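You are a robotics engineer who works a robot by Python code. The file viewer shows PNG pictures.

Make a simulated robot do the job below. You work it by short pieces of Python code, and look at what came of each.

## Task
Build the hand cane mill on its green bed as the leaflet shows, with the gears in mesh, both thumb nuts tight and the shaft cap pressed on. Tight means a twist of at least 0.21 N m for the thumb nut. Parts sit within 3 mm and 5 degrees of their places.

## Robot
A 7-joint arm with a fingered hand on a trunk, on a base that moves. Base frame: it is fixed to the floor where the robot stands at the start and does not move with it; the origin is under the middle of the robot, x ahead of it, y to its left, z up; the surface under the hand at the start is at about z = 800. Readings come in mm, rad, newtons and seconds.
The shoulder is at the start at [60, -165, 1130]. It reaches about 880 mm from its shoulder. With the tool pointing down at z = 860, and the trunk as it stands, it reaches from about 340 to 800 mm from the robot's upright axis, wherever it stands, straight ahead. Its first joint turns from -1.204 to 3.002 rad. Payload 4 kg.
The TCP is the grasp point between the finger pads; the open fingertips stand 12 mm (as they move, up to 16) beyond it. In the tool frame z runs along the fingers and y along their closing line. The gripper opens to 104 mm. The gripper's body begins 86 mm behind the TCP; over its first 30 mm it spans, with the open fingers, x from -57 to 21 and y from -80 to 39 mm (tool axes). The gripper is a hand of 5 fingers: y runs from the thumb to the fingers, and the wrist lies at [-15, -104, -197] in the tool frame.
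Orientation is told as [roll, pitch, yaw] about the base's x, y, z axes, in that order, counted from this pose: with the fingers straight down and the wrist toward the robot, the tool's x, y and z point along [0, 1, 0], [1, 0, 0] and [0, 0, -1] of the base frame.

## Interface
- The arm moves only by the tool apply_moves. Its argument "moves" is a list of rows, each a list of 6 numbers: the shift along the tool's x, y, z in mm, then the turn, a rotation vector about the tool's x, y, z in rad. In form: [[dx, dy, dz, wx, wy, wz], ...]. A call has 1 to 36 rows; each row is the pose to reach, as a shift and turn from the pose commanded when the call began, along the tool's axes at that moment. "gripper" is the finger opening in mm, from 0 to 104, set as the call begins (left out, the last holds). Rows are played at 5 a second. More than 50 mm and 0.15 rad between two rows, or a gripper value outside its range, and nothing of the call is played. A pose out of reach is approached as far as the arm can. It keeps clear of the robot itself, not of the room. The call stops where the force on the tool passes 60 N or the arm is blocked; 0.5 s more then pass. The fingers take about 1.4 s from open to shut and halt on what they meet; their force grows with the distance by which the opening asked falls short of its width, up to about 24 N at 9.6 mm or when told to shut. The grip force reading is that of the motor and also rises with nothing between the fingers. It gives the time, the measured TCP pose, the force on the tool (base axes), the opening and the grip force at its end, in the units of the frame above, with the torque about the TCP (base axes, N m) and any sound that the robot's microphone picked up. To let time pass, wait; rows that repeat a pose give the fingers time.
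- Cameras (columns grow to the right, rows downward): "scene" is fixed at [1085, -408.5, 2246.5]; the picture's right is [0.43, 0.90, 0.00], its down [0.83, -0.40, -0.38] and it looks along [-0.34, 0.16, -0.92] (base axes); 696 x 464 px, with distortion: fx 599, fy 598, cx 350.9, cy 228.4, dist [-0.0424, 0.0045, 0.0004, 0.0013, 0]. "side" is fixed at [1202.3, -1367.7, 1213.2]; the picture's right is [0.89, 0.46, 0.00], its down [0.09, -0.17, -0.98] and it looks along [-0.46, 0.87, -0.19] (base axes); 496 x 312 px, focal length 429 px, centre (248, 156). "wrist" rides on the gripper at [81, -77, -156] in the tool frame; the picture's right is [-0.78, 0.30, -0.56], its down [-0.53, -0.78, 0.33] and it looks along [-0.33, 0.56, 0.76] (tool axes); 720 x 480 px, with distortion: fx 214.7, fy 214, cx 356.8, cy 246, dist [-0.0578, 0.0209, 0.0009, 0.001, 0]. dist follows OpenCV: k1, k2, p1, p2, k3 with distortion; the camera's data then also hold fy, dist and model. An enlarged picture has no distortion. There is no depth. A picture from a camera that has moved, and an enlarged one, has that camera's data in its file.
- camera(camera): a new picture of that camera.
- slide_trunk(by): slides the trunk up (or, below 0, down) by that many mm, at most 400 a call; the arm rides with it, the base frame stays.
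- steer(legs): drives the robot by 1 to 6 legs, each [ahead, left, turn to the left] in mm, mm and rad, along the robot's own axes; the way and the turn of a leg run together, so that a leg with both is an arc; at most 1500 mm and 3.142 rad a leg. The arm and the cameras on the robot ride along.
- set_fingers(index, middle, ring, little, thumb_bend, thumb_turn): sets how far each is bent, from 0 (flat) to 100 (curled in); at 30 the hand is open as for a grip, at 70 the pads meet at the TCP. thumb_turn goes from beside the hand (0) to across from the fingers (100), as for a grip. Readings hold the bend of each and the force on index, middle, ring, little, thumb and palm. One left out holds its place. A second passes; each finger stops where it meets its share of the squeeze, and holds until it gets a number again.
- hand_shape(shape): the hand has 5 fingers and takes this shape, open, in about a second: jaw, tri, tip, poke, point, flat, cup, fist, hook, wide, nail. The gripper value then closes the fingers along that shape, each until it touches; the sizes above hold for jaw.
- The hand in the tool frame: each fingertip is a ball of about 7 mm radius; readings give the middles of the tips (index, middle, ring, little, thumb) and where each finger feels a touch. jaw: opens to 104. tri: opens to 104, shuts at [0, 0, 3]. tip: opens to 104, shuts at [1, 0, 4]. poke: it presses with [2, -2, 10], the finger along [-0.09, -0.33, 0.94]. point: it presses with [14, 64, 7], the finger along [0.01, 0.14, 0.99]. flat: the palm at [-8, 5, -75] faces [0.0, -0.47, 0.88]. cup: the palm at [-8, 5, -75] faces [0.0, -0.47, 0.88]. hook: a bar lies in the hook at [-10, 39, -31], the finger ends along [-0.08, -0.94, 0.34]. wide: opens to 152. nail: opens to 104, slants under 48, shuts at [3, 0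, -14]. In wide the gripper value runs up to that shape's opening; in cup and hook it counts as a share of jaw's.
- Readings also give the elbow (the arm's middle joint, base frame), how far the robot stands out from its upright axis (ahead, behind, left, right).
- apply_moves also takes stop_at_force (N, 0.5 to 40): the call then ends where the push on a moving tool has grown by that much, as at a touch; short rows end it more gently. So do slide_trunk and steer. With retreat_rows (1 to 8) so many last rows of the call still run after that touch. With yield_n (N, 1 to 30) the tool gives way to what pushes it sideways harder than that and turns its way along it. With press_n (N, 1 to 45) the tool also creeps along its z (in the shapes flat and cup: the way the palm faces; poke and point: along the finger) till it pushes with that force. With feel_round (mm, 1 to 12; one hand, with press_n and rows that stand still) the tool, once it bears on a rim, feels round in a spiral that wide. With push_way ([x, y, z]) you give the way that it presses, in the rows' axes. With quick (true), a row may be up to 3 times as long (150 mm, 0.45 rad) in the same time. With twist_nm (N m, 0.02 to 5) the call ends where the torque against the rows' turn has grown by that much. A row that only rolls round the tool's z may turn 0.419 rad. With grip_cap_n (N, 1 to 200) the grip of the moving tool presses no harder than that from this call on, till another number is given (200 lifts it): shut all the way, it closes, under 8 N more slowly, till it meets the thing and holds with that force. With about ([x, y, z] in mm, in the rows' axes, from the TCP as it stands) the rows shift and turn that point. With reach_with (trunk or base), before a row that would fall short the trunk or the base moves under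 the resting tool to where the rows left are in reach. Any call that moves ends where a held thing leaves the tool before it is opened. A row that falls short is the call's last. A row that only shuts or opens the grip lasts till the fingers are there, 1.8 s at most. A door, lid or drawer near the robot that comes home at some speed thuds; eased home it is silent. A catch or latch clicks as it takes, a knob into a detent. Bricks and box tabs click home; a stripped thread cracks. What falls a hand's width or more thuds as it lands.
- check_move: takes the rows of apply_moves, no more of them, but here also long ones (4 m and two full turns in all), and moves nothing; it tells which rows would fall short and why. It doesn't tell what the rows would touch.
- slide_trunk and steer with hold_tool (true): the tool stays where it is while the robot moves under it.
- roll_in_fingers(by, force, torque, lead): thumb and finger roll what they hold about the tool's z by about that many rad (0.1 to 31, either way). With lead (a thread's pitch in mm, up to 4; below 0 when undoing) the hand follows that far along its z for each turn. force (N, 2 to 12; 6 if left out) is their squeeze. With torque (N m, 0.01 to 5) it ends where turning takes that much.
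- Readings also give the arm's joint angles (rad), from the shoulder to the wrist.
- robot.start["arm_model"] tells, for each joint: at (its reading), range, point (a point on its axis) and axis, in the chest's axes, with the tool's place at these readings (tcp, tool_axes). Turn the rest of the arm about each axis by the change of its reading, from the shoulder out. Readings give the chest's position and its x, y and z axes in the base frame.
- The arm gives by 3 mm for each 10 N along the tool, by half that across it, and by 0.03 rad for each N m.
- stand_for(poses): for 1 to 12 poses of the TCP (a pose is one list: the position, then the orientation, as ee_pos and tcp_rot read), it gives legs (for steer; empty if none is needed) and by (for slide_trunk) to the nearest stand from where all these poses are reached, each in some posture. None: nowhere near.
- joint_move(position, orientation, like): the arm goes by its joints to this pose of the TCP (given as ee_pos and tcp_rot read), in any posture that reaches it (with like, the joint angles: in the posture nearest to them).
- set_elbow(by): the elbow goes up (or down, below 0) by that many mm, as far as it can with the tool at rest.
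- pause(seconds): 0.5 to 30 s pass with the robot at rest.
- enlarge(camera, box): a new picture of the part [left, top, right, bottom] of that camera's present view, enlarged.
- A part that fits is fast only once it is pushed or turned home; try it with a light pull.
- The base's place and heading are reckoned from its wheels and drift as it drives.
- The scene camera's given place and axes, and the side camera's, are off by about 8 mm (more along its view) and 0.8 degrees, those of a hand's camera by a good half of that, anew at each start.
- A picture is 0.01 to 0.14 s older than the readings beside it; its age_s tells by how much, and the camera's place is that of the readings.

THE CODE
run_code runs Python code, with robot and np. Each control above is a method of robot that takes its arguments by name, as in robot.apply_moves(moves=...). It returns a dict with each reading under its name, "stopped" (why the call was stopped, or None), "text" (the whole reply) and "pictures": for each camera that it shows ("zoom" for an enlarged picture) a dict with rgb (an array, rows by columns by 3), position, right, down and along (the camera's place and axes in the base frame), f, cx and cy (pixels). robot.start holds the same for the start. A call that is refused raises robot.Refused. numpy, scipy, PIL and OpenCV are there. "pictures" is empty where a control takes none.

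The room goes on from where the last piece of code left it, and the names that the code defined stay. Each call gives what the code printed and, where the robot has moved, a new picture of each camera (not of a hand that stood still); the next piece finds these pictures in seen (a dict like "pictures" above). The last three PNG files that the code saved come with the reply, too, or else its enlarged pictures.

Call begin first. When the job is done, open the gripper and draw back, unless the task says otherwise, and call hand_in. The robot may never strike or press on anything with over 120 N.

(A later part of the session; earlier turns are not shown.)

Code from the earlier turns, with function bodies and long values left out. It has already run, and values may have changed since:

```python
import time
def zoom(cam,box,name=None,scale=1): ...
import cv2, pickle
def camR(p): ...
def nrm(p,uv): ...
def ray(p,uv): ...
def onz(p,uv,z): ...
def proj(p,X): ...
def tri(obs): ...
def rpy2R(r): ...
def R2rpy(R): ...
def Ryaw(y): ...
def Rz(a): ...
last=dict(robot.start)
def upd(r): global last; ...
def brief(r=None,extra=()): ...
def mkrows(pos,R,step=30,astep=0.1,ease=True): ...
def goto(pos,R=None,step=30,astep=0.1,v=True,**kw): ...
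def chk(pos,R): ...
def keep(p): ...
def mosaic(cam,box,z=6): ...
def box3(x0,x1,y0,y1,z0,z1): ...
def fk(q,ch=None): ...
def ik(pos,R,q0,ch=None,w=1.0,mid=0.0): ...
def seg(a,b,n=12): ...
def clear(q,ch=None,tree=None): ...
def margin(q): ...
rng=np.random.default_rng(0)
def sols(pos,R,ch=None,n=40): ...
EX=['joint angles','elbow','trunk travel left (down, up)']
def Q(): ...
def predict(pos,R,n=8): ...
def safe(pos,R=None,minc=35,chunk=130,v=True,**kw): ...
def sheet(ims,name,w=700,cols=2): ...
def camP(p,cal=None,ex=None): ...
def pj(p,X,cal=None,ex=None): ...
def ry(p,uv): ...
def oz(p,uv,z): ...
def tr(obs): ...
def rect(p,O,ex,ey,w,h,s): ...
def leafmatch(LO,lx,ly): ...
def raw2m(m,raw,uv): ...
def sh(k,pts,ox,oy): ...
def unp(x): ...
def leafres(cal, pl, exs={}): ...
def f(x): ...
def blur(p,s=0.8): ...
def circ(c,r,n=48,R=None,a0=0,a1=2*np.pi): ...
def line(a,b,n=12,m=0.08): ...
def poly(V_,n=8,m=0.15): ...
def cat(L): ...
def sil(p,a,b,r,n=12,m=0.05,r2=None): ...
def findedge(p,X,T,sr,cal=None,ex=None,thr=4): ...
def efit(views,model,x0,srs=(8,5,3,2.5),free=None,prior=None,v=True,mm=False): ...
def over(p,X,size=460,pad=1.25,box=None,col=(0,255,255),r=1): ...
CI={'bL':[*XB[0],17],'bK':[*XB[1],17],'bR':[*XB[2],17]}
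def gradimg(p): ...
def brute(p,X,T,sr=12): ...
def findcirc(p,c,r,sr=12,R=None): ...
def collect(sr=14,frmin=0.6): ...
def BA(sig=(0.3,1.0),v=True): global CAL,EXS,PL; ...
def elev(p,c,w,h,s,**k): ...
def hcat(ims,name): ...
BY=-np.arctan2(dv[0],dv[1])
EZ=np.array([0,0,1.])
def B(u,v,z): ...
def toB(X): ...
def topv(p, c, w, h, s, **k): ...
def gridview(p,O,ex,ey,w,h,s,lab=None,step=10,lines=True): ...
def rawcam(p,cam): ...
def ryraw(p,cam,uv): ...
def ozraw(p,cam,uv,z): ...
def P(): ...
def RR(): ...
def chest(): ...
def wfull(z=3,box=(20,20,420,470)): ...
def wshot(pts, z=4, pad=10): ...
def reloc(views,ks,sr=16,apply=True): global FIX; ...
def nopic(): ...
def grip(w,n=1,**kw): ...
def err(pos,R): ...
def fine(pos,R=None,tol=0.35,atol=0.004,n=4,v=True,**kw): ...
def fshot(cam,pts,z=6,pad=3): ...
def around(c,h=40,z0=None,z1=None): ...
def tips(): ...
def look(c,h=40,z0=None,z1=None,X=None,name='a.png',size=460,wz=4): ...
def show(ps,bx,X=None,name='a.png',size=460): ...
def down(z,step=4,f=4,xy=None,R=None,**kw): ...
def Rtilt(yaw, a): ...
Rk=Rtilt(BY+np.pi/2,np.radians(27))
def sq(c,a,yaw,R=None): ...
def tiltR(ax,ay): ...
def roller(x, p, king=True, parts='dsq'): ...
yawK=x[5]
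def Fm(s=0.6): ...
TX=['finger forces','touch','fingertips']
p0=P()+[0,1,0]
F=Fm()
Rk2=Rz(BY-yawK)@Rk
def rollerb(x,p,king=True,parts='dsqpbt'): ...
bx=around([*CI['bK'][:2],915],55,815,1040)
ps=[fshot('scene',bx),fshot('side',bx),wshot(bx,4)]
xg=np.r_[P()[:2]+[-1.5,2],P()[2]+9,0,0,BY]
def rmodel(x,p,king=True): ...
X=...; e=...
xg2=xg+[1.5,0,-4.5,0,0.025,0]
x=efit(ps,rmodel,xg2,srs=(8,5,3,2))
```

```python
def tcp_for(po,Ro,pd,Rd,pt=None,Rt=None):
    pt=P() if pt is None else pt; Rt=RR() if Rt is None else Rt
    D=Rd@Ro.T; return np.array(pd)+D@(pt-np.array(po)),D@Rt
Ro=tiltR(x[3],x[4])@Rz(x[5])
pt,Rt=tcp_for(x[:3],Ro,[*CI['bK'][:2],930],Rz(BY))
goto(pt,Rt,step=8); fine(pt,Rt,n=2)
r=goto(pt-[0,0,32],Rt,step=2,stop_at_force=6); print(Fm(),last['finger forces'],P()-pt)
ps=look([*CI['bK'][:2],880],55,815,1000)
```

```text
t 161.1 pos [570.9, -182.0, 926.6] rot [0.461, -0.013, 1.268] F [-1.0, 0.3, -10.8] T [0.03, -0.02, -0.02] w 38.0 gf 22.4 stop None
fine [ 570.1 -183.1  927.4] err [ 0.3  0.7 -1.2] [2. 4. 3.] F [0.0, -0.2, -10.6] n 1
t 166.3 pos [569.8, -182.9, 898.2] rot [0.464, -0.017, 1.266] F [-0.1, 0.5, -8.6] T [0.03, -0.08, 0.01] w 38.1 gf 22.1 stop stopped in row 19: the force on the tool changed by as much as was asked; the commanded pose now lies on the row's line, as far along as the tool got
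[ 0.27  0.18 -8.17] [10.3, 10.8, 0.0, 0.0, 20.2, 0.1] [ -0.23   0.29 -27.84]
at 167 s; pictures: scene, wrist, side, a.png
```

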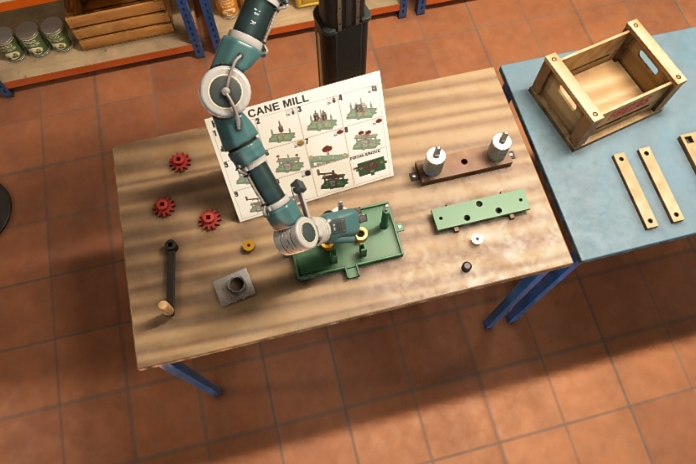

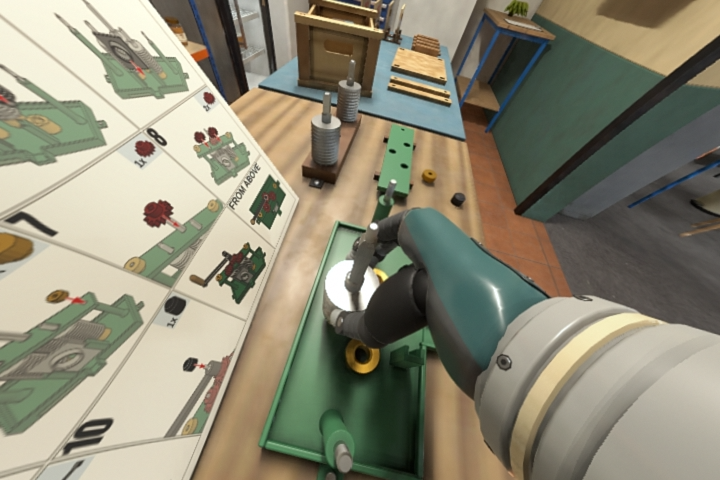

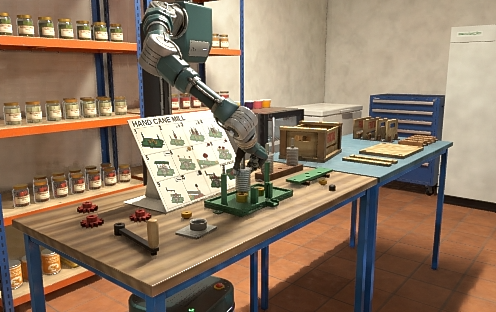

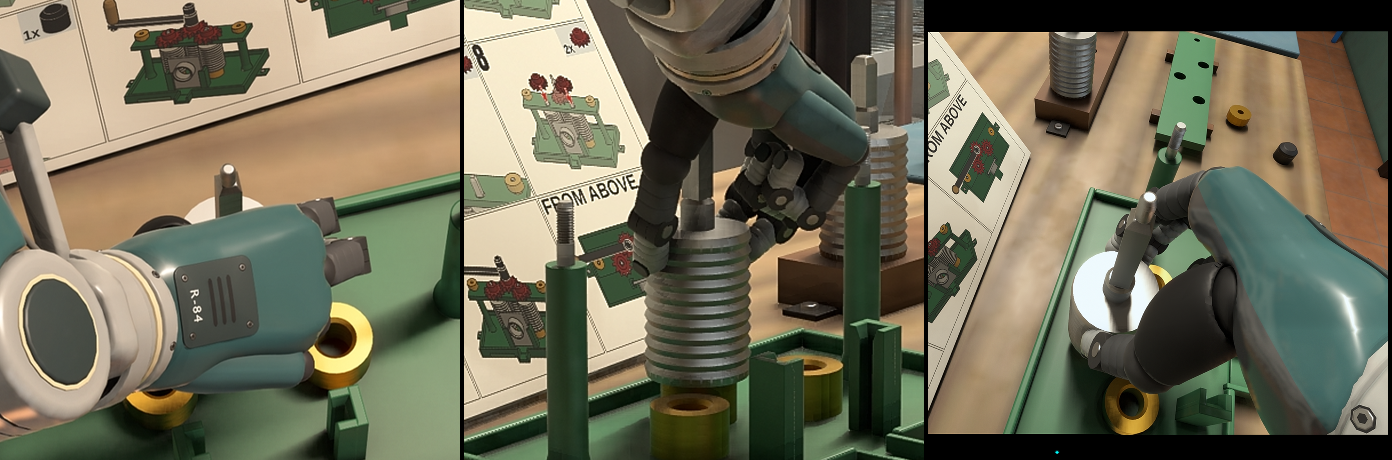

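```python
def rel(d,n=1,w=(0,0,0),**kw):   # shift the commanded pose by d (world axes), turn by w (world axes)
    R=RR(); a=np.r_[R.T@np.array(d,float),R.T@np.array(w,float)]
    return upd(robot.apply_moves(moves=[[float(v) for v in a*(i+1)/n] for i in range(n)],**kw))
def tips_free(th=0.6): return max(last['finger forces'])<th
rel([0,0,-2],2); print(Fm(),P())
grip(46,2); grip(64,2); F=Fm(); brief(extra=['finger forces'])
if tips_free() and np.linalg.norm(F)<2:
    r=rel([0,0,130],26,stop_at_force=3); brief()
bx=around([*CI['bK'][:2],905],45,820,995)
ps=[fshot('scene',bx),fshot('side',bx),wshot(bx,4)]
xK=efit(ps[1:],lambda x,p:roller(x,p,True,'dsqp'),[*CI['bK'][:2],904.5,0,0,BY],srs=(6,4,2))
show(ps,bx,lambda p:roller(xK,p,True,'dsqp')[0])
```

```text
[-0.99 -0.39 -4.35] [ 570.16 -181.78  897.98]
t 172.2 pos [569.6, -182.5, 898.4] rot [0.464, -0.016, 1.266] F [1.1, 0.2, 0.2] T [-0.02, -0.02, 0.01] w 62.3 gf 0.0 stop None finger forces [0.0, 0.0, 0.0, 0.0, 0.0, 0.1]
t 177.8 pos [569.4, -183.9, 1026.2] rot [0.464, -0.016, 1.266] F [-0.5, 0.8, 0.1] T [0.0, -0.01, -0.02] w 62.3 gf 0.0 stop None
fit [570.379, -179.957, 904.364, -0.0, -0.001, -0.223] ['99/108:0.23', '46/108:0.59']
at 178 s; pictures: scene, wrist, side, a.png
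```

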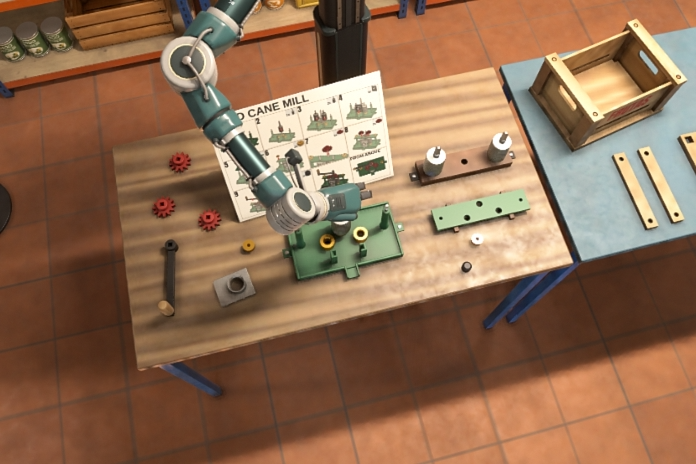

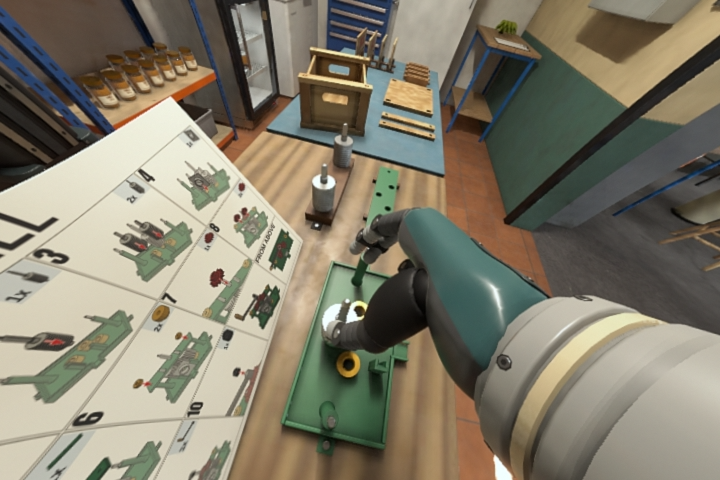

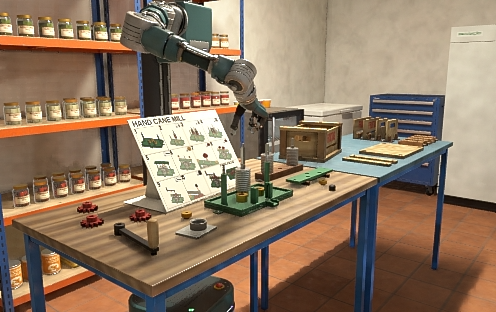

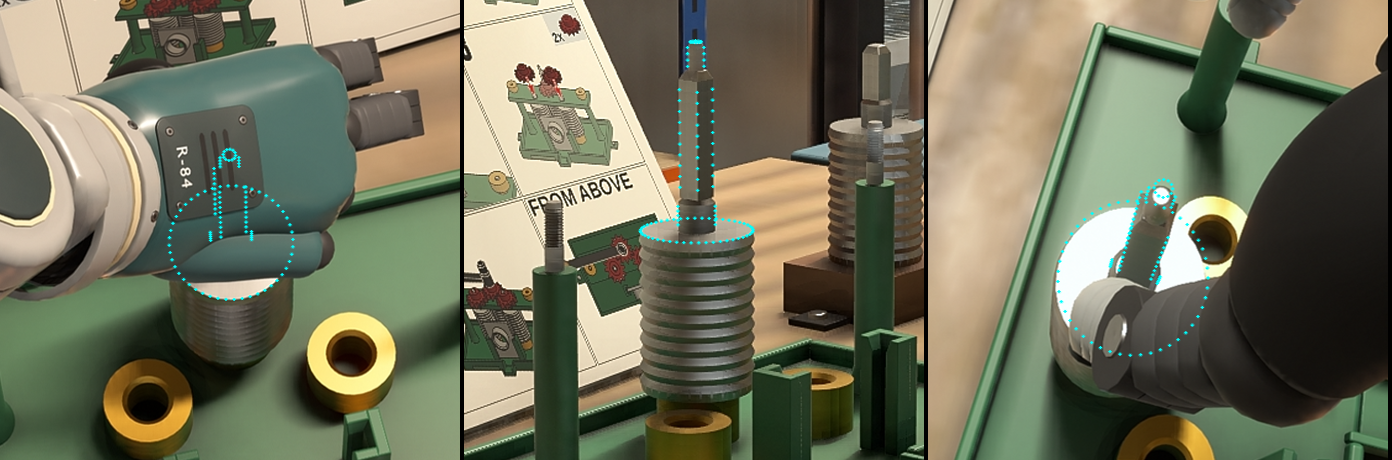

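```python
def stopchk(r):
    if r['stopped']: raise RuntimeError(r['stopped'])
Rg=Ryaw(BY)
safe([*P()[:2],1060],Rk2)
safe([*CI['r1'][:2],1040],Rg)
if last['elbow'][2]<1290: upd(robot.set_elbow(by=float(1295-last['elbow'][2]))); brief(extra=EX)
t1=np.r_[CI['r1'][:2],896.5-14+3.5]
print(predict(t1,Rg))
grip(68)
safe(t1+[0,0,75],Rg); fine(t1+[0,0,70],Rg,n=2)
stopchk(goto(t1,Rg,step=5,stop_at_force=3)); fine(t1,Rg,n=2)
print('clear',clear(Q()))
r=grip(52,1); r=grip(26,3,grip_cap_n=22); brief(extra=TX); print(Fm())
ps=look([*CI['r1'][:2],890],55)
```

```text
at [570.2, -185.0, 1060.9] [0.465, -0.008, 1.276] F [-0.7, 0.3, 0.3] clear 205 margin 0.60 elbow [336.1, -384.5, 1328.5] chest z 1391.8
at [522.7, 108.5, 1039.4] [-0.003, 0.002, -0.212] F [0.4, -0.4, 0.3] clear 134 margin 0.16 elbow [461.2, -198.9, 1237.7] chest z 1390.6
t 187.0 pos [522.5, 108.5, 1039.3] rot [-0.003, 0.002, -0.21] F [-0.4, -0.4, 0.2] T [-0.01, 0.01, -0.02] w 62.3 gf 0.1 stop None joint angles [1.272, 0.367, -1.836, 2.157, 0.564, -1.747, 2.058] elbow [488.7, -190.0, 1291.3] trunk travel left (down, up) [-887.0, 23.0]
(np.float64(45.45988123947201), np.float64(0.29453512570218976), np.float64(4.141473205336879e-05), array([ 1.05,  0.31, -2.03,  1.82,  0.29, -1.48,  2.13]))
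at [523.2, 105.0, 961.6] [-0.006, 0.002, -0.204] F [-0.1, -0.9, -0.4] clear 90 margin 0.39 elbow [476.1, -185.4, 1255.4] chest z 1392.6
fine [524.3 107.2 955.2] err [-2.   0.1  0.8] [-4.  6. -0.] F [0.3, 0.1, -0.2] n 1
t 194.0 pos [521.5, 106.6, 885.7] rot [-0.004, 0.0, -0.202] F [0.0, 0.2, -0.6] T [0.0, -0.01, -0.02] w 66.8 gf 0.0 stop None
fine [523.7 106.4 885.4] err [-1.4  0.9  0.6] [-2.  5. -2.] F [0.5, -0.2, -0.3] n 1
clear 43.694621741164525
t 197.5 pos [521.7, 106.2, 885.1] rot [0.005, -0.001, -0.202] F [-2.0, 1.5, -0.4] T [0.0, 0.11, 0.01] w 38.2 gf 22.1 stop None finger forces [9.0, 11.3, 0.0, 0.0, 21.5, 0.0] touch [[6.5, 23.0, 4.2], [-8.2, 22.8, 3.4], None, None, [-1.6, -23.7, 2.7]] fingertips [[9.0, 26.9, 4.0], [-8.7, 28.4, 4.2], [-24.6, -7.5, -63.0], [-35.9, -7.9, -69.3], [-0.1, -29.4, 2.5]]
[-1.47  1.76 -0.19]
at 198 s; pictures: scene, wrist, side, a.png
```

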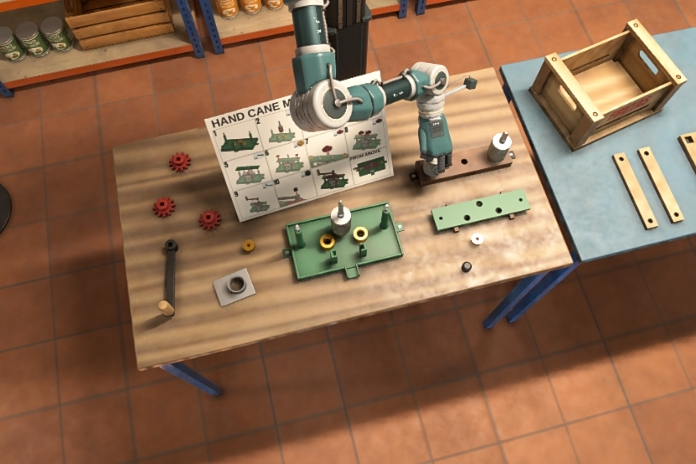

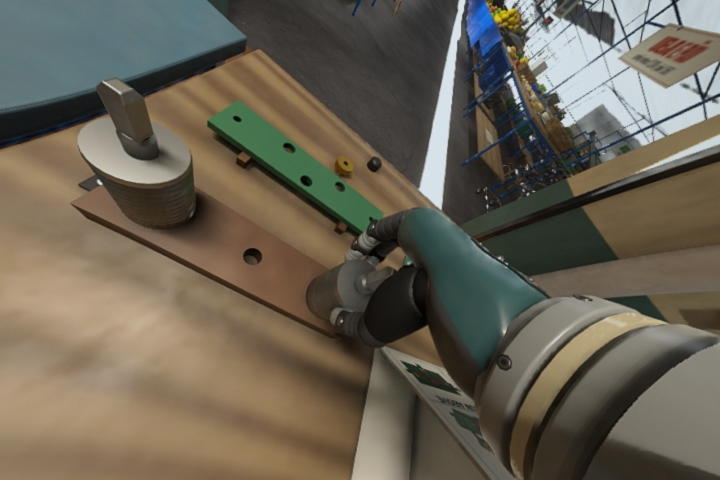

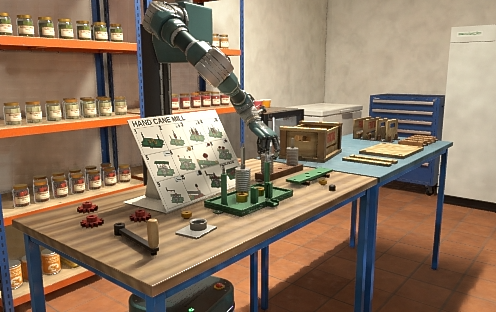

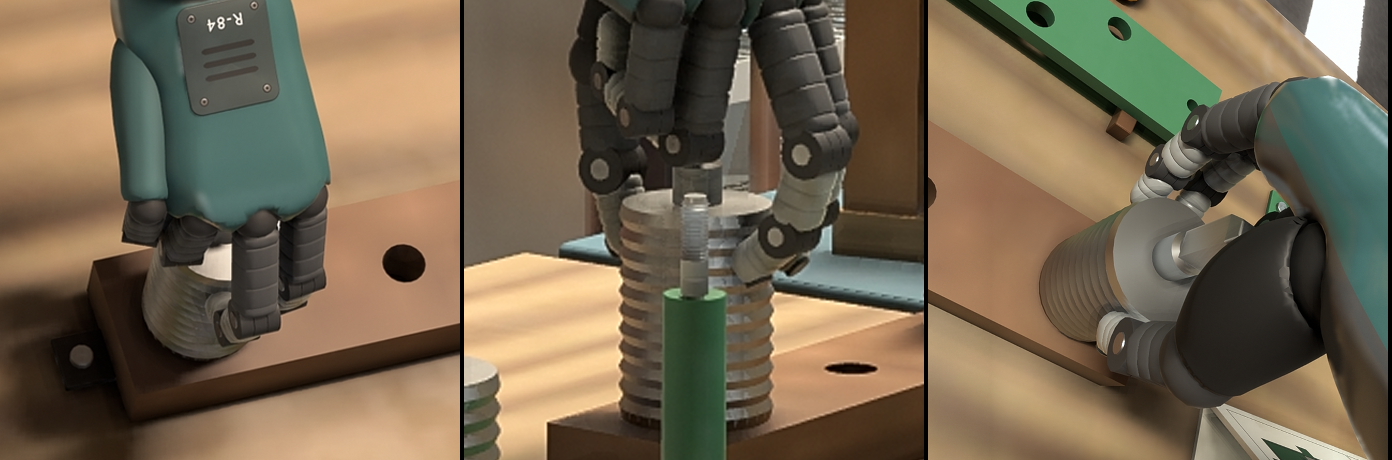

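```python
def fine(pos,R=None,tol=0.5,atol=0.005,n=4,v=True,gain=0.5,**kw):
    if R is None: R=RR()
    for i in range(n):
        d,w=err(pos,R)
        if np.linalg.norm(d)<tol and np.linalg.norm(w)<atol: break
        if np.linalg.norm(d)>4 or np.linalg.norm(w)>0.03: r=goto(pos,R,step=12,astep=0.06,v=False,**kw)
        else: r=rel(d*gain,2,w*gain,**kw)
        if r['stopped']: break
    d,w=err(pos,R)
    if v: print('fine',P().round(1),'err',d.round(1),(w*1000).round(),'F',last['force'],'n',i)
rel([0,0,10],5); F=Fm(); print(F,last['finger forces'])
assert np.linalg.norm(F[:2])<6 and -14<F[2]<-6
rel([0,0,30],8); print(Fm(),last['finger forces'])
rel([0,0,145],12)
RL=Ryaw(BY+np.radians(5))
safe([*CI['bL'][:2],1075],RL,step=15,astep=0.05); fine([*CI['bL'][:2],1075],RL)
print(Fm(),last['finger forces'])
def rmodel2(x,p): return rollerb(x,p,False,{'scene':'d','side':'dbt','wrist':'dsq'}[p['cam']])
def rollerb(x,p,king=True,parts='dsqpbt'):
    L=[roller(x,p,king,parts)] if set(parts)&set('dsqpb') else []
    c=np.array(x[:3]); R=tiltR(x[3],x[4]); a=R[:,2]
    if 't' in parts: L.append(sil(p,c-a*77,c-a*85,7.0,6))
    return cat(L)
bx=around([*CI['bL'][:2],915],45,980,1130)
ps=[fshot('scene',bx),fshot('side',bx),wshot(bx,4)]
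x=efit(ps[1:],rmodel2,np.r_[P()[:2],P()[2]+7,0,0,BY+0.087],srs=(10,6,3,2))
show(ps,bx,lambda p:rmodel2(x,p)[0])
```

```text
[ -0.17   0.36 -10.01] [8.6, 10.9, 0.0, 0.0, 19.4, 0.1]
[-0.02 -0.19 -9.24] [10.6, 12.4, 0.0, 0.0, 20.3, 0.0]
at [607.3, -143.8, 1076.7] [0.001, 0.001, -0.115] F [0.1, 0.4, -9.7] clear 221 margin 0.34 elbow [325.2, -395.6, 1370.7] chest z 1386.9
fine [ 607.8 -144.5 1075. ] err [0.6 0.2 0. ] [-1. -1. -1.] F [-0.2, -0.1, -9.7] n 3
[ 0.    0.06 -9.33] [11.3, 12.6, 0.1, 0.0, 20.3, 0.0]
fit [608.294, -144.037, 1083.619, -0.072, -0.054, -0.078] ['61/100:0.69', '41/88:0.49']
at 216 s; pictures: scene, wrist, side, a.png
```

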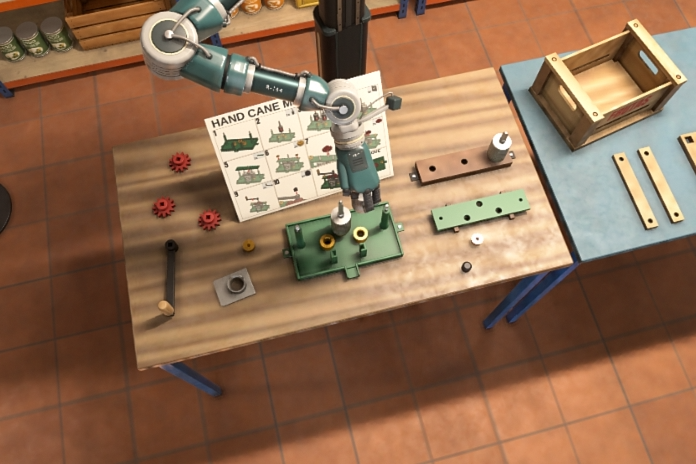

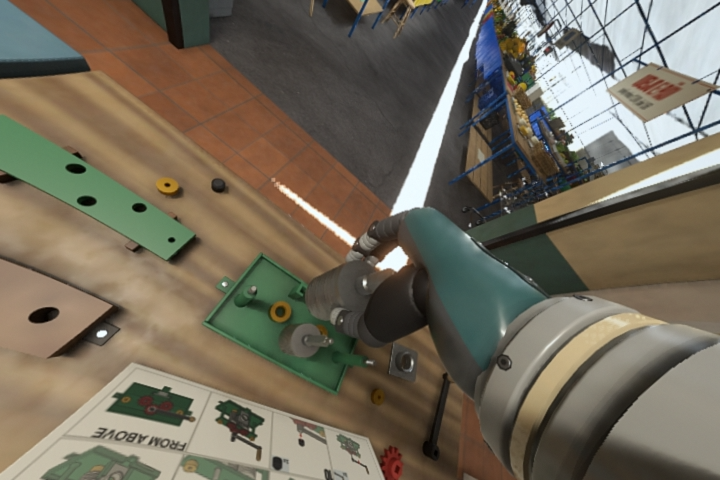

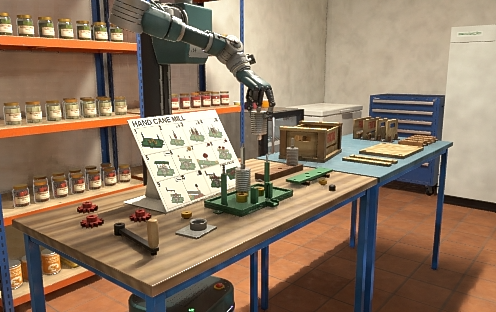

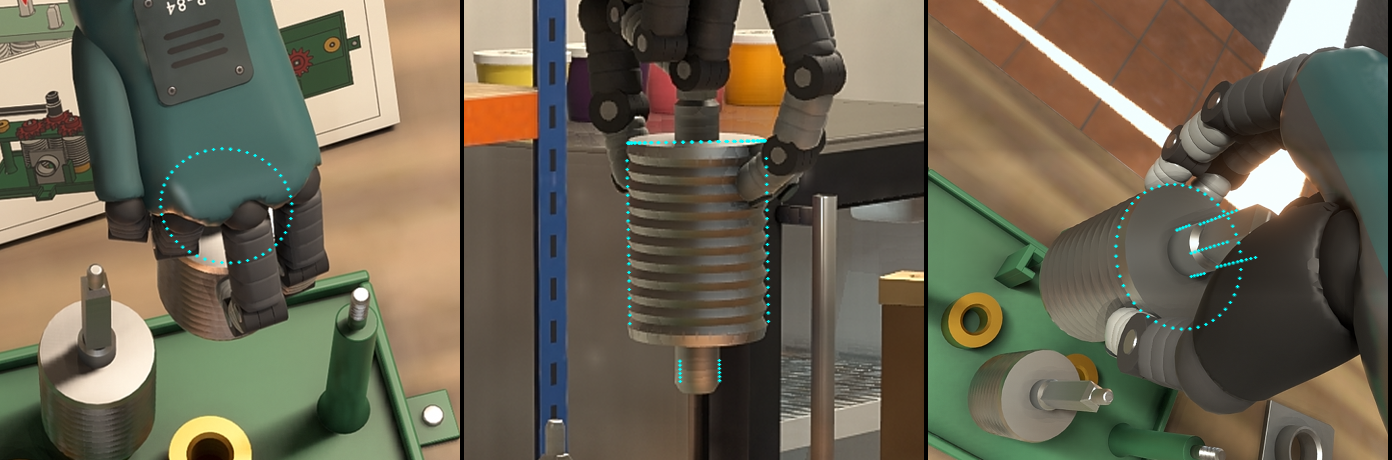

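```python
def arc(p,c,r,R=None,near=True,n=24,span=160):
    R=np.eye(3) if R is None else R
    v=R.T@(camP(p)[0]-np.array(c)); a=np.arctan2(v[1],v[0])+(0 if near else np.pi); s=np.radians(span)/2
    return circ(c,r,n,R,a-s,a+s+2*s/(n-1))
def score(views,model,x,sig=1.5):
    tot=0
    for p in views:
        key='_g%.1f'%sig
        if key not in p:
            b=cv2.GaussianBlur(p['rgb'].astype(np.float32),(0,0),sig); p[key]=(cv2.Sobel(b,cv2.CV_32F,1,0)/8*sig,cv2.Sobel(b,cv2.CV_32F,0,1)/8*sig)
        gx,gy=p[key]; X,T=model(x,p); uv=pj(p,X); t=pj(p,X+0.1*T)-uv; t/=np.linalg.norm(t,axis=1)[:,None]
        q=np.nan_to_num(uv,nan=-99).astype(np.float32)[None]; t=np.nan_to_num(t)
        a=cv2.remap(gx,q[...,0],q[...,1],cv2.INTER_LINEAR)[0]; b=cv2.remap(gy,q[...,0],q[...,1],cv2.INTER_LINEAR)[0]
        gn=np.linalg.norm(-a*t[:,1:2]+b*t[:,0:1],axis=1); gt=np.linalg.norm(a*t[:,0:1]+b*t[:,1:2],axis=1)
        tot+=np.sqrt(np.clip(gn-0.7*gt,0,25)).sum()
    return tot
def mfit(views,model,x0,sd_,n=250,it=5,srs=(3,2),v=True,pw=3):
    x0=np.array(x0,float); sd_=np.array(sd_,float); mu=x0.copy(); C=np.diag(sd_**2); free=np.where(sd_>0)[0]
    for k in range(it):
        Xs=rng.multivariate_normal(mu,C,n); Xs[:,sd_==0]=x0[sd_==0]; sg=[3.0,2.5,2.0,1.5,1.2,1.0,1.0,1.0][min(k,7)]
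        s=np.array([score(views,model,x,sg)-1.0*np.sum(((x-x0)[free]/sd_[free])**2) for x in Xs]); el=Xs[np.argsort(-s)[:n//10]]
        mu=el.mean(0); C=np.cov(el.T)*1.3+np.diag((sd_*0.03)**2)
    return efit(views,model,el[0]*0.5+mu*0.5,srs=srs,free=free,prior=np.where(sd_>0,sd_,1)*pw,v=v)
def rmodel2(x,p):
    c=np.array(x[:3]); R=tiltR(x[3],x[4]); a=R[:,2]
    if p['cam']=='side': return cat([sil(p,c-a*22,c-a*67,24.5,20),sil(p,c-a*77,c-a*85,7.0,6),arc(p,c-a*70,24,R),arc(p,c,24.2,R,False,12,120),sil(p,c+a*4,c+a*11,8,4)])
    if p['cam']=='scene': return cat([arc(p,c-a*69,24.3,R),sil(p,c-a*20,c-a*67,24.5,10)])
    return cat([arc(p,c,24.2,R,True,30,220),arc(p,c-a*69,24.3,R),sil(p,c-a*5,c-a*67,24.5,10),roller(x,p,False,'sq')])
t0=time.time()
x=mfit(ps,rmodel2,np.r_[P()[:2],P()[2]+8,0,0,BY+0.087],[2,2,3,0.02,0.02,0.03]); print(time.time()-t0)
show(ps,bx,lambda p:rmodel2(x,p)[0])
```

```text
fit [609.207, -145.369, 1084.495, 0.023, 0.006, -0.145] ['20/44:0.74', '65/96:0.43', '56/114:0.55']
8.531159162521362
at 216 s; pictures: a.png
```

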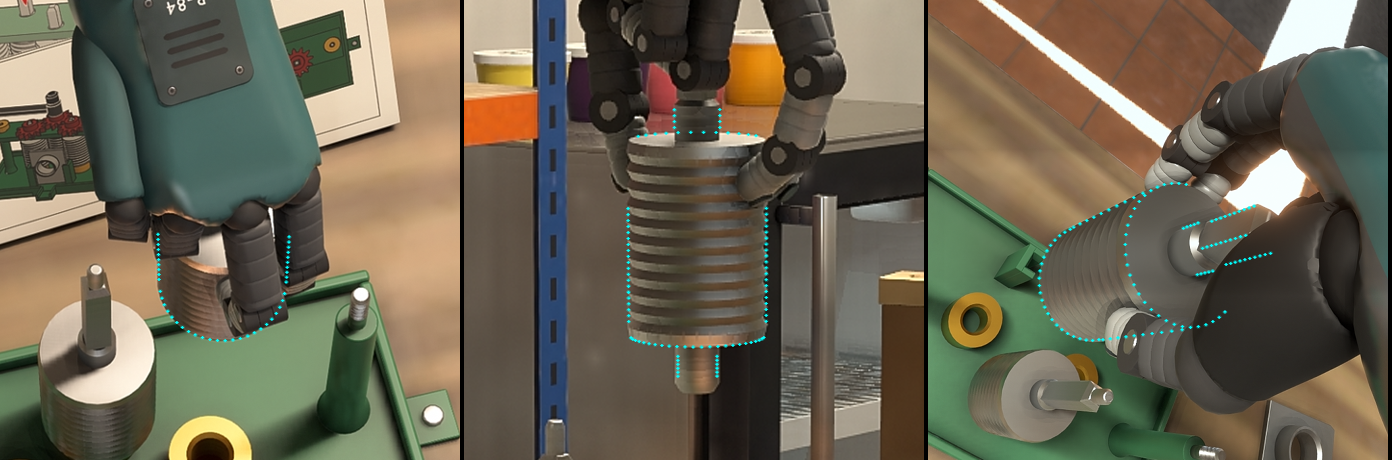

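```python
def inhand(x):
    Ro=tiltR(x[3],x[4])@Rz(x[5]); return RR().T@(np.array(x[:3])-P()),RR().T@Ro
def pose_now(ih):
    p=P()+RR()@ih[0]; R=RR()@ih[1]; a=R[:,2]; w=np.cross(EZ,a); w=w/max(1e-9,np.linalg.norm(w))*np.arcsin(min(1,np.linalg.norm(w)))
    Rr=tiltR(w[0],w[1]).T@R; return np.r_[p,w[:2],np.arctan2(Rr[1,0],Rr[0,0])]
def tcp_ih(ih,pd,Rd):
    Rt=Rd@ih[1].T; return np.array(pd)-Rt@ih[0],Rt
x[5]=BY+0.08; ih=inhand(x)
away=(CI['bL'][:3]-CI['bK'][:3])/52
pt,Rt=tcp_ih(ih,np.r_[CI['bL'][:2],1020]+4*away,Rz(BY+0.087)); safe(pt,Rt,step=12)
pt,Rt=tcp_ih(ih,np.r_[CI['bL'][:2],931]+2*away,Rz(BY+0.087)); stopchk(goto(pt,Rt,step=5,stop_at_force=4)); fine(pt,Rt,n=2)
bx=around([*CI['bL'][:2],915],45,820,975)
ps=[fshot('scene',bx),fshot('side',bx),wshot(bx,4)]
x=mfit(ps,rmodel2,pose_now(ih),[1,1,1.5,0.01,0.01,0.03]); print(pose_now(ih),clear(Q()))
show(ps,bx,lambda p:rmodel2(x,p)[0])
print('stub tip',x[:3]-tiltR(x[3],x[4])[:,2]*90,CI['bL'])
```

```text
at [610.0, -141.7, 1010.0] [-0.027, -0.009, -0.105] F [0.2, -0.2, -10.1] clear 175 margin 0.44 elbow [342.9, -382.2, 1344.9] chest z 1386.9
t 222.4 pos [609.5, -141.4, 921.2] rot [-0.015, -0.011, -0.103] F [-0.2, 0.9, -9.9] T [0.04, -0.02, 0.01] w 35.7 gf 22.1 stop None
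fine [ 608.4 -142.4  921.2] err [0.2 0.2 0.3] [-0. -1. -3.] F [-1.1, 0.5, -9.4] n 1
fit [609.257, -145.467, 931.272, 0.018, -0.002, -0.087] ['16/44:0.72', '73/96:0.52', '64/114:0.50']
[ 609.66 -143.04  930.72    0.      0.     -0.11] 126.76001516701078
stub tip [ 609.43 -143.88  841.29] [ 608.43 -144.26  834.39   18.21]
at 224 s; pictures: scene, wrist, side, a.png
```

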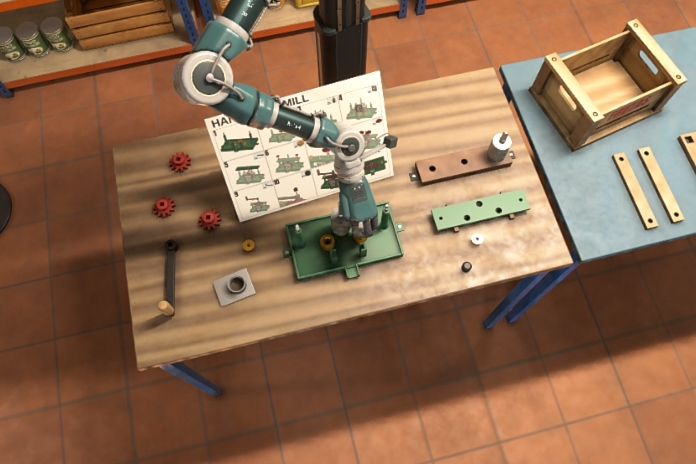

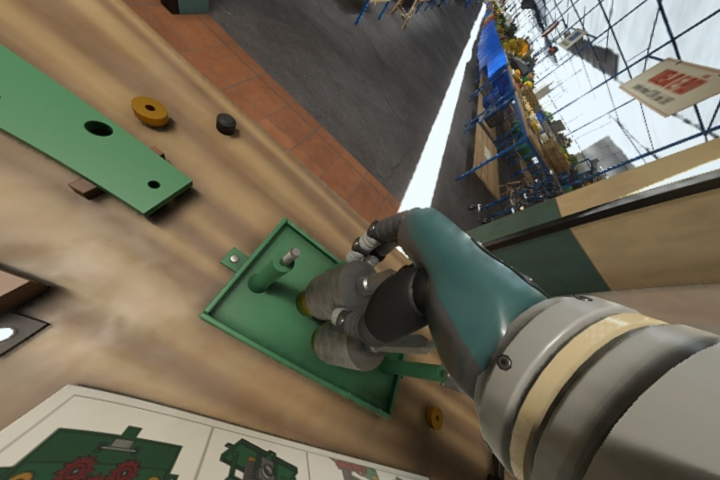

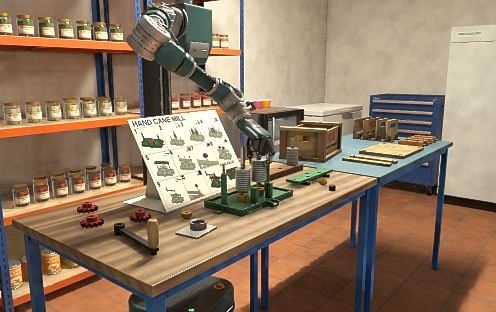

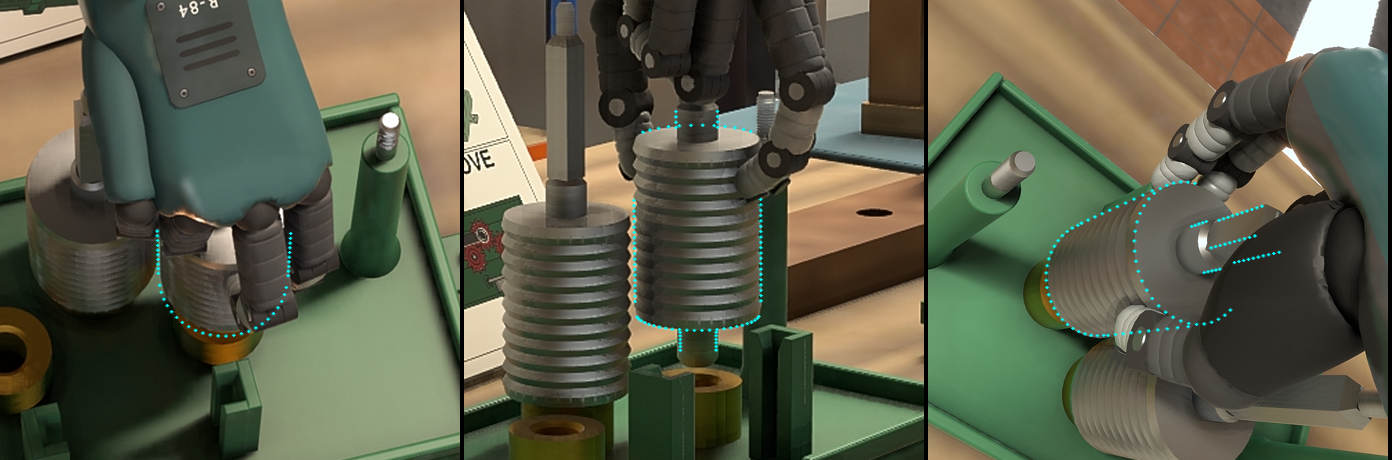

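```python
rel([-0.9,0.4,0],2); z0=P()[2]
r=rel([0,0,-32],16,stop_at_force=6); brief(extra=['finger forces']); print(Fm(),P()[2]-z0)
ps=look([*CI['bL'][:2],915],55,820,1010)
```

```text
t 228.1 pos [607.1, -144.0, 895.7] rot [-0.023, -0.01, -0.113] F [0.6, 0.0, -8.2] T [0.03, -0.04, 0.0] w 36.1 gf 21.2 stop stopped in row 16: the force on the tool changed by as much as was asked; the commanded pose now lies on the row's line, as far along as the tool got finger forces [10.5, 13.7, 0.0, 0.0, 20.5, 0.0]
[ 1.06 -0.4  -8.43] -25.699999999999932
at 229 s; pictures: scene, wrist, side, a.png
```

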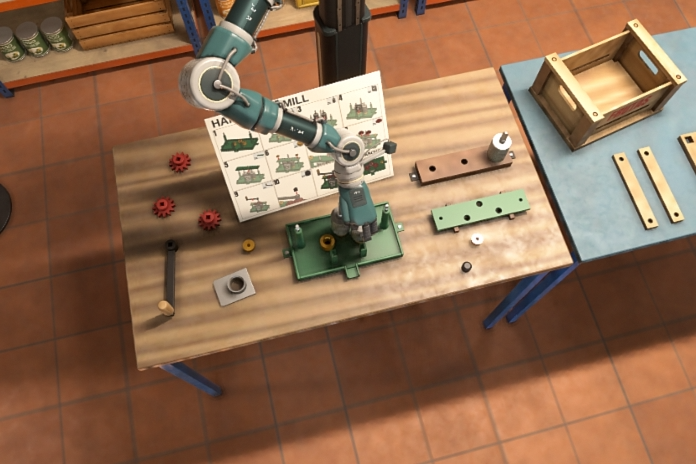

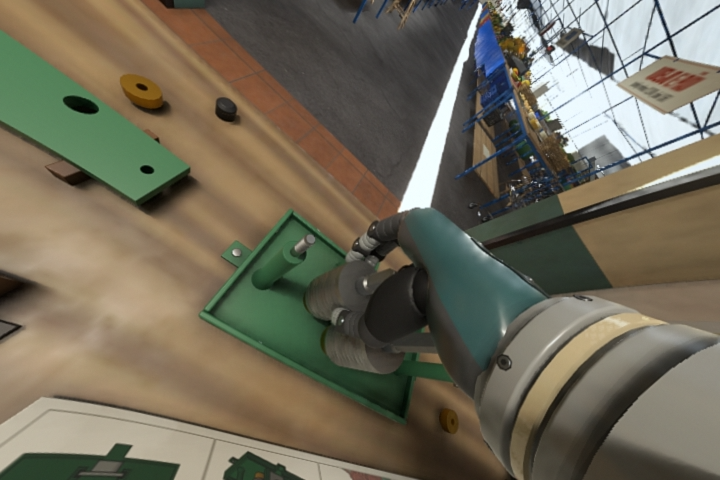

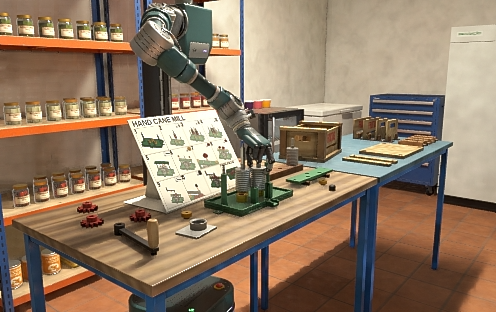

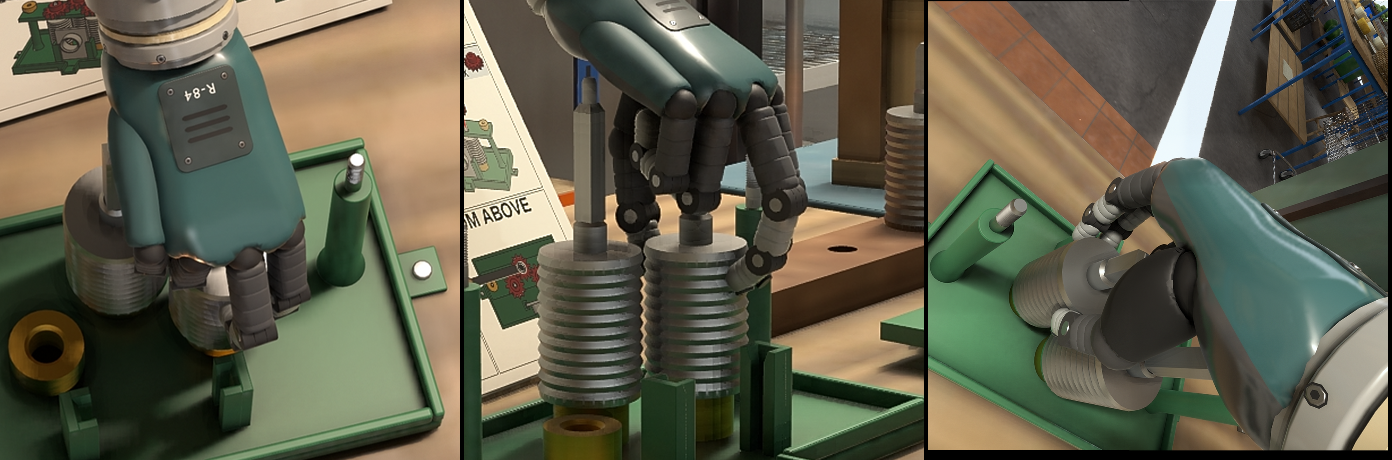

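```python
grip(44,2); grip(62,2); F=Fm(); brief(extra=['finger forces'])
assert tips_free() and np.linalg.norm(F)<2
stopchk(rel([0,0,130],26,stop_at_force=3))
safe([*CI['r3'][:2],1040],Rg)
if last['elbow'][2]<1290: upd(robot.set_elbow(by=float(1295-last['elbow'][2]))); brief(extra=EX)
bx=around([*CI['bL'][:2],905],45,820,995)
ps=[fshot('scene',bx),fshot('side',bx)]
xL=mfit(ps,lambda x,p:roller(x,p,False,'dsq'),[*CI['bL'][:2],904.5,0,0,BY+0.087],[0.5,0.5,0.5,0.004,0.004,0.06])
xK=mfit(ps,lambda x,p:roller(x,p,True,'dsqp'),xK,[0.5,0.5,0.5,0.004,0.004,0.04])
print(np.degrees([xL[5]-BY,xK[5]-BY]))
show(ps,bx,lambda p:np.vstack([roller(xL,p,False,'dsq')[0],roller(xK,p,True,'dsqp')[0]]),size=600)
t3=np.r_[CI['r3'][:2],886]; print(predict(t3,Rg))
```

```text
t 231.7 pos [607.5, -142.0, 894.4] rot [-0.024, -0.012, -0.113] F [-0.4, 0.5, -1.0] T [-0.04, -0.02, 0.0] w 62.9 gf 0.0 stop None finger forces [0.0, 0.0, 0.0, 0.0, 0.0, 0.0]
at [556.2, 279.7, 1040.6] [0.002, 0.003, -0.207] F [0.6, 0.8, 0.5] clear 166 margin 0.21 elbow [482.9, -35.6, 1248.2] chest z 1385.4
t 246.0 pos [556.4, 280.1, 1040.4] rot [0.002, 0.001, -0.205] F [-0.5, -0.2, 0.5] T [0.0, -0.01, 0.02] w 62.9 gf 0.1 stop None joint angles [1.272, -0.117, -1.758, 1.628, 0.675, -1.716, 1.993] elbow [498.6, -28.6, 1284.8] trunk travel left (down, up) [-881.0, 29.0]
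fit [608.388, -143.923, 904.483, -0.0, -0.003, -0.103] ['84/88:0.39', '82/88:0.11']
fit [570.55, -180.395, 904.457, -0.003, -0.001, -0.221] ['91/108:0.52', '99/108:0.24']
[ 5.7  -1.07]
(np.float64(115.00780504077761), np.float64(0.22625313247724402), np.float64(4.381466227752751e-05), array([ 1.04, -0.18, -1.97,  1.3 ,  0.49, -1.44,  2.04]))
at 246 s; pictures: scene, wrist, side, a.png
```

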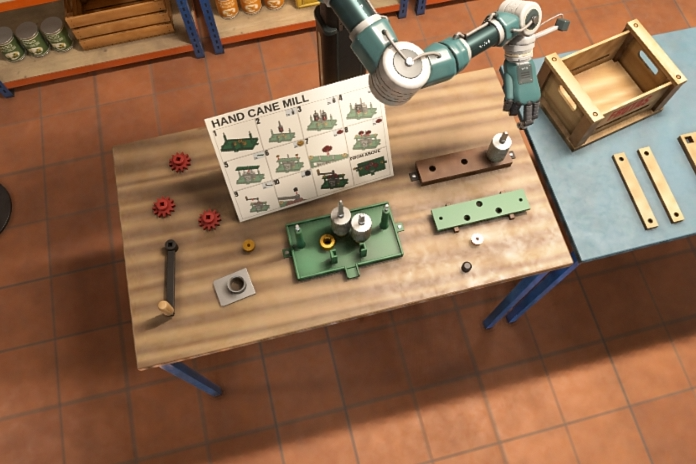

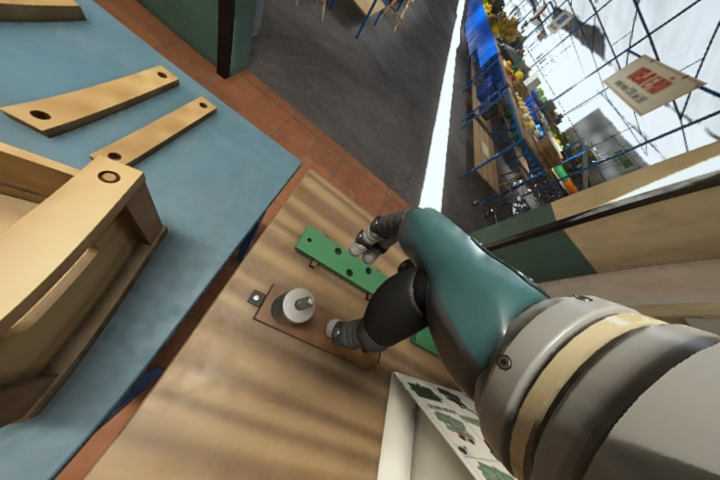

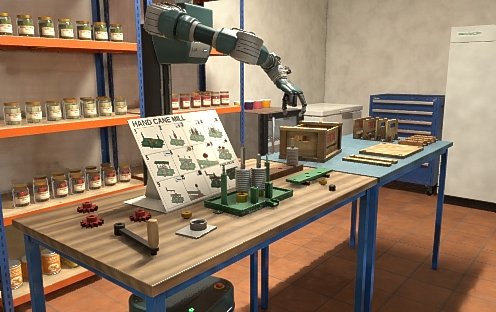

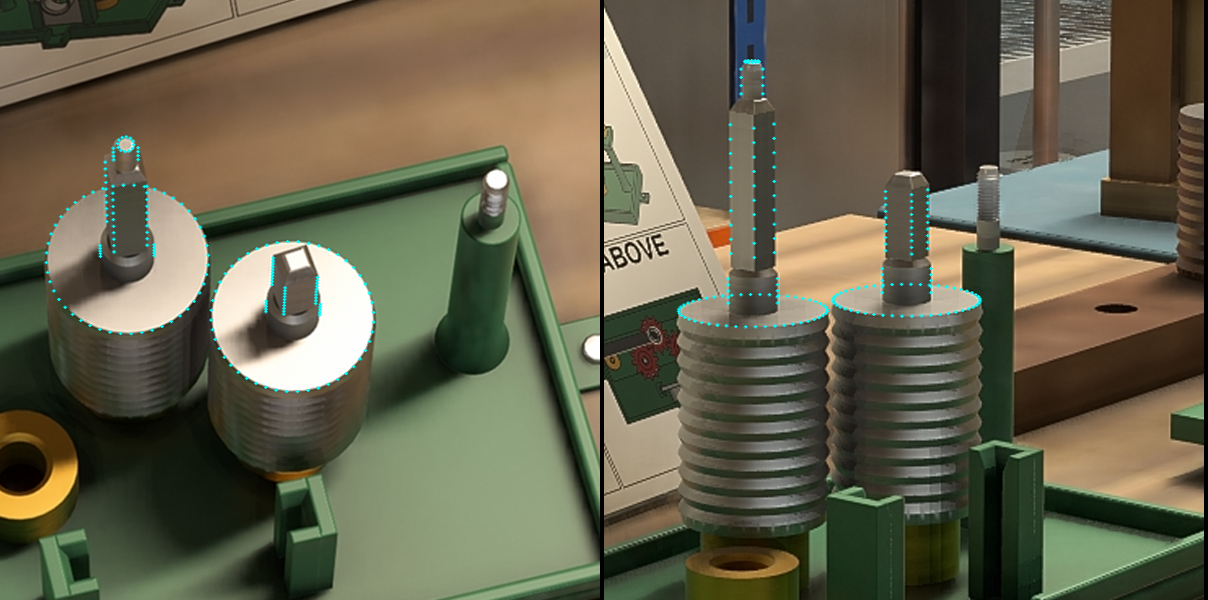

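```python
grip(68)
safe(t3+[0,0,75],Rg); fine(t3+[0,0,70],Rg,n=2)
stopchk(goto(t3,Rg,step=5,stop_at_force=3)); fine(t3,Rg,n=2)
r=grip(52,1); r=grip(26,3,grip_cap_n=22); brief(extra=TX); print(Fm())
assert min(last['finger forces'][0],last['finger forces'][1])>5
rel([0,0,10],5); F=Fm(); print(F,last['finger forces'])
assert np.linalg.norm(F[:2])<6 and -14<F[2]<-6
rel([0,0,30],8); print(Fm(),last['finger forces'])
rel([0,0,165],13)
RRr=Ryaw(BY+np.radians(-4))
safe([*CI['bR'][:2],1095],RRr,step=15,astep=0.05); 
away=(CI['bR'][:3]-CI['bK'][:3])/52
safe(np.r_[CI['bR'][:2],1020]+4*away,RRr,step=12); fine(np.r_[CI['bR'][:2],1020]+4*away,RRr,n=2)
print(Fm(),last['finger forces'])
bx=around([*CI['bR'][:2],915],45,925,1075)
ps=[fshot('scene',bx),fshot('side',bx),wshot(bx,4)]
x=mfit(ps,rmodel2,np.r_[P()[:2],P()[2]+9,0,0,BY-0.07],[2,2,3,0.02,0.02,0.03])
show(ps,bx,lambda p:rmodel2(x,p)[0])
```

```text
at [557.8, 278.4, 961.4] [0.002, 0.003, -0.205] F [0.2, 0.2, 0.7] clear 106 margin 0.31 elbow [452.1, -38.3, 1189.1] chest z 1384.2
fine [556.7 279.5 955.5] err [0.7 0.3 0.5] [ 3.  4. -7.] F [0.0, 1.0, -0.4] n 1
t 254.2 pos [557.5, 278.8, 886.0] rot [-0.001, -0.001, -0.206] F [0.3, 0.3, -0.1] T [-0.03, 0.01, -0.01] w 68.9 gf 0.0 stop None
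fine [557.6 279.6 886.2] err [-0.2  0.2 -0.2] [1. 1. 3.] F [0.3, 0.3, -0.1] n 0
t 257.0 pos [557.1, 279.2, 885.8] rot [-0.001, -0.001, -0.206] F [-1.9, 1.1, 0.0] T [-0.01, 0.04, 0.03] w 38.0 gf 15.8 stop None finger forces [7.0, 8.8, 0.0, 0.0, 17.3, 0.1] touch [[6.1, 22.5, 4.0], [-8.0, 23.0, 3.9], None, None, [-1.4, -24.1, 3.2]] fingertips [[9.3, 25.7, 4.6], [-9.2, 27.5, 3.7], [-25.2, -7.1, -62.5], [-36.2, -7.3, -68.8], [0.9, -28.8, 3.2]]
[-2.17  1.27 -0.03]
[ 0.15 -0.14 -9.37] [9.8, 12.3, 0.0, 0.1, 20.1, 0.1]
[ 0.05 -0.13 -9.97] [9.8, 12.3, 0.0, 0.1, 20.0, 0.0]
at [591.2, -228.8, 1094.3] [-0.002, 0.004, -0.269] F [-0.3, 0.1, -9.9] clear 215 margin 0.33 elbow [248.1, -421.9, 1358.2] chest z 1382.5
at [592.6, -232.2, 1020.6] [-0.005, -0.003, -0.271] F [1.4, 0.1, -9.7] clear 169 margin 0.43 elbow [266.4, -412.2, 1339.6] chest z 1380.5
fine [ 592.3 -233.9 1019.7] err [0.7 2.6 0.3] [ 2. -2.  5.] F [0.4, 0.6, -9.9] n 1
[-0.3   0.13 -9.63] [9.5, 13.2, 0.0, 0.0, 20.2, 0.0]
fit [593.511, -233.12, 1027.836, 0.039, -0.004, -0.283] ['18/44:1.03', '64/96:0.39', '60/114:0.39']
at 281 s; pictures: scene, wrist, side, a.png
```

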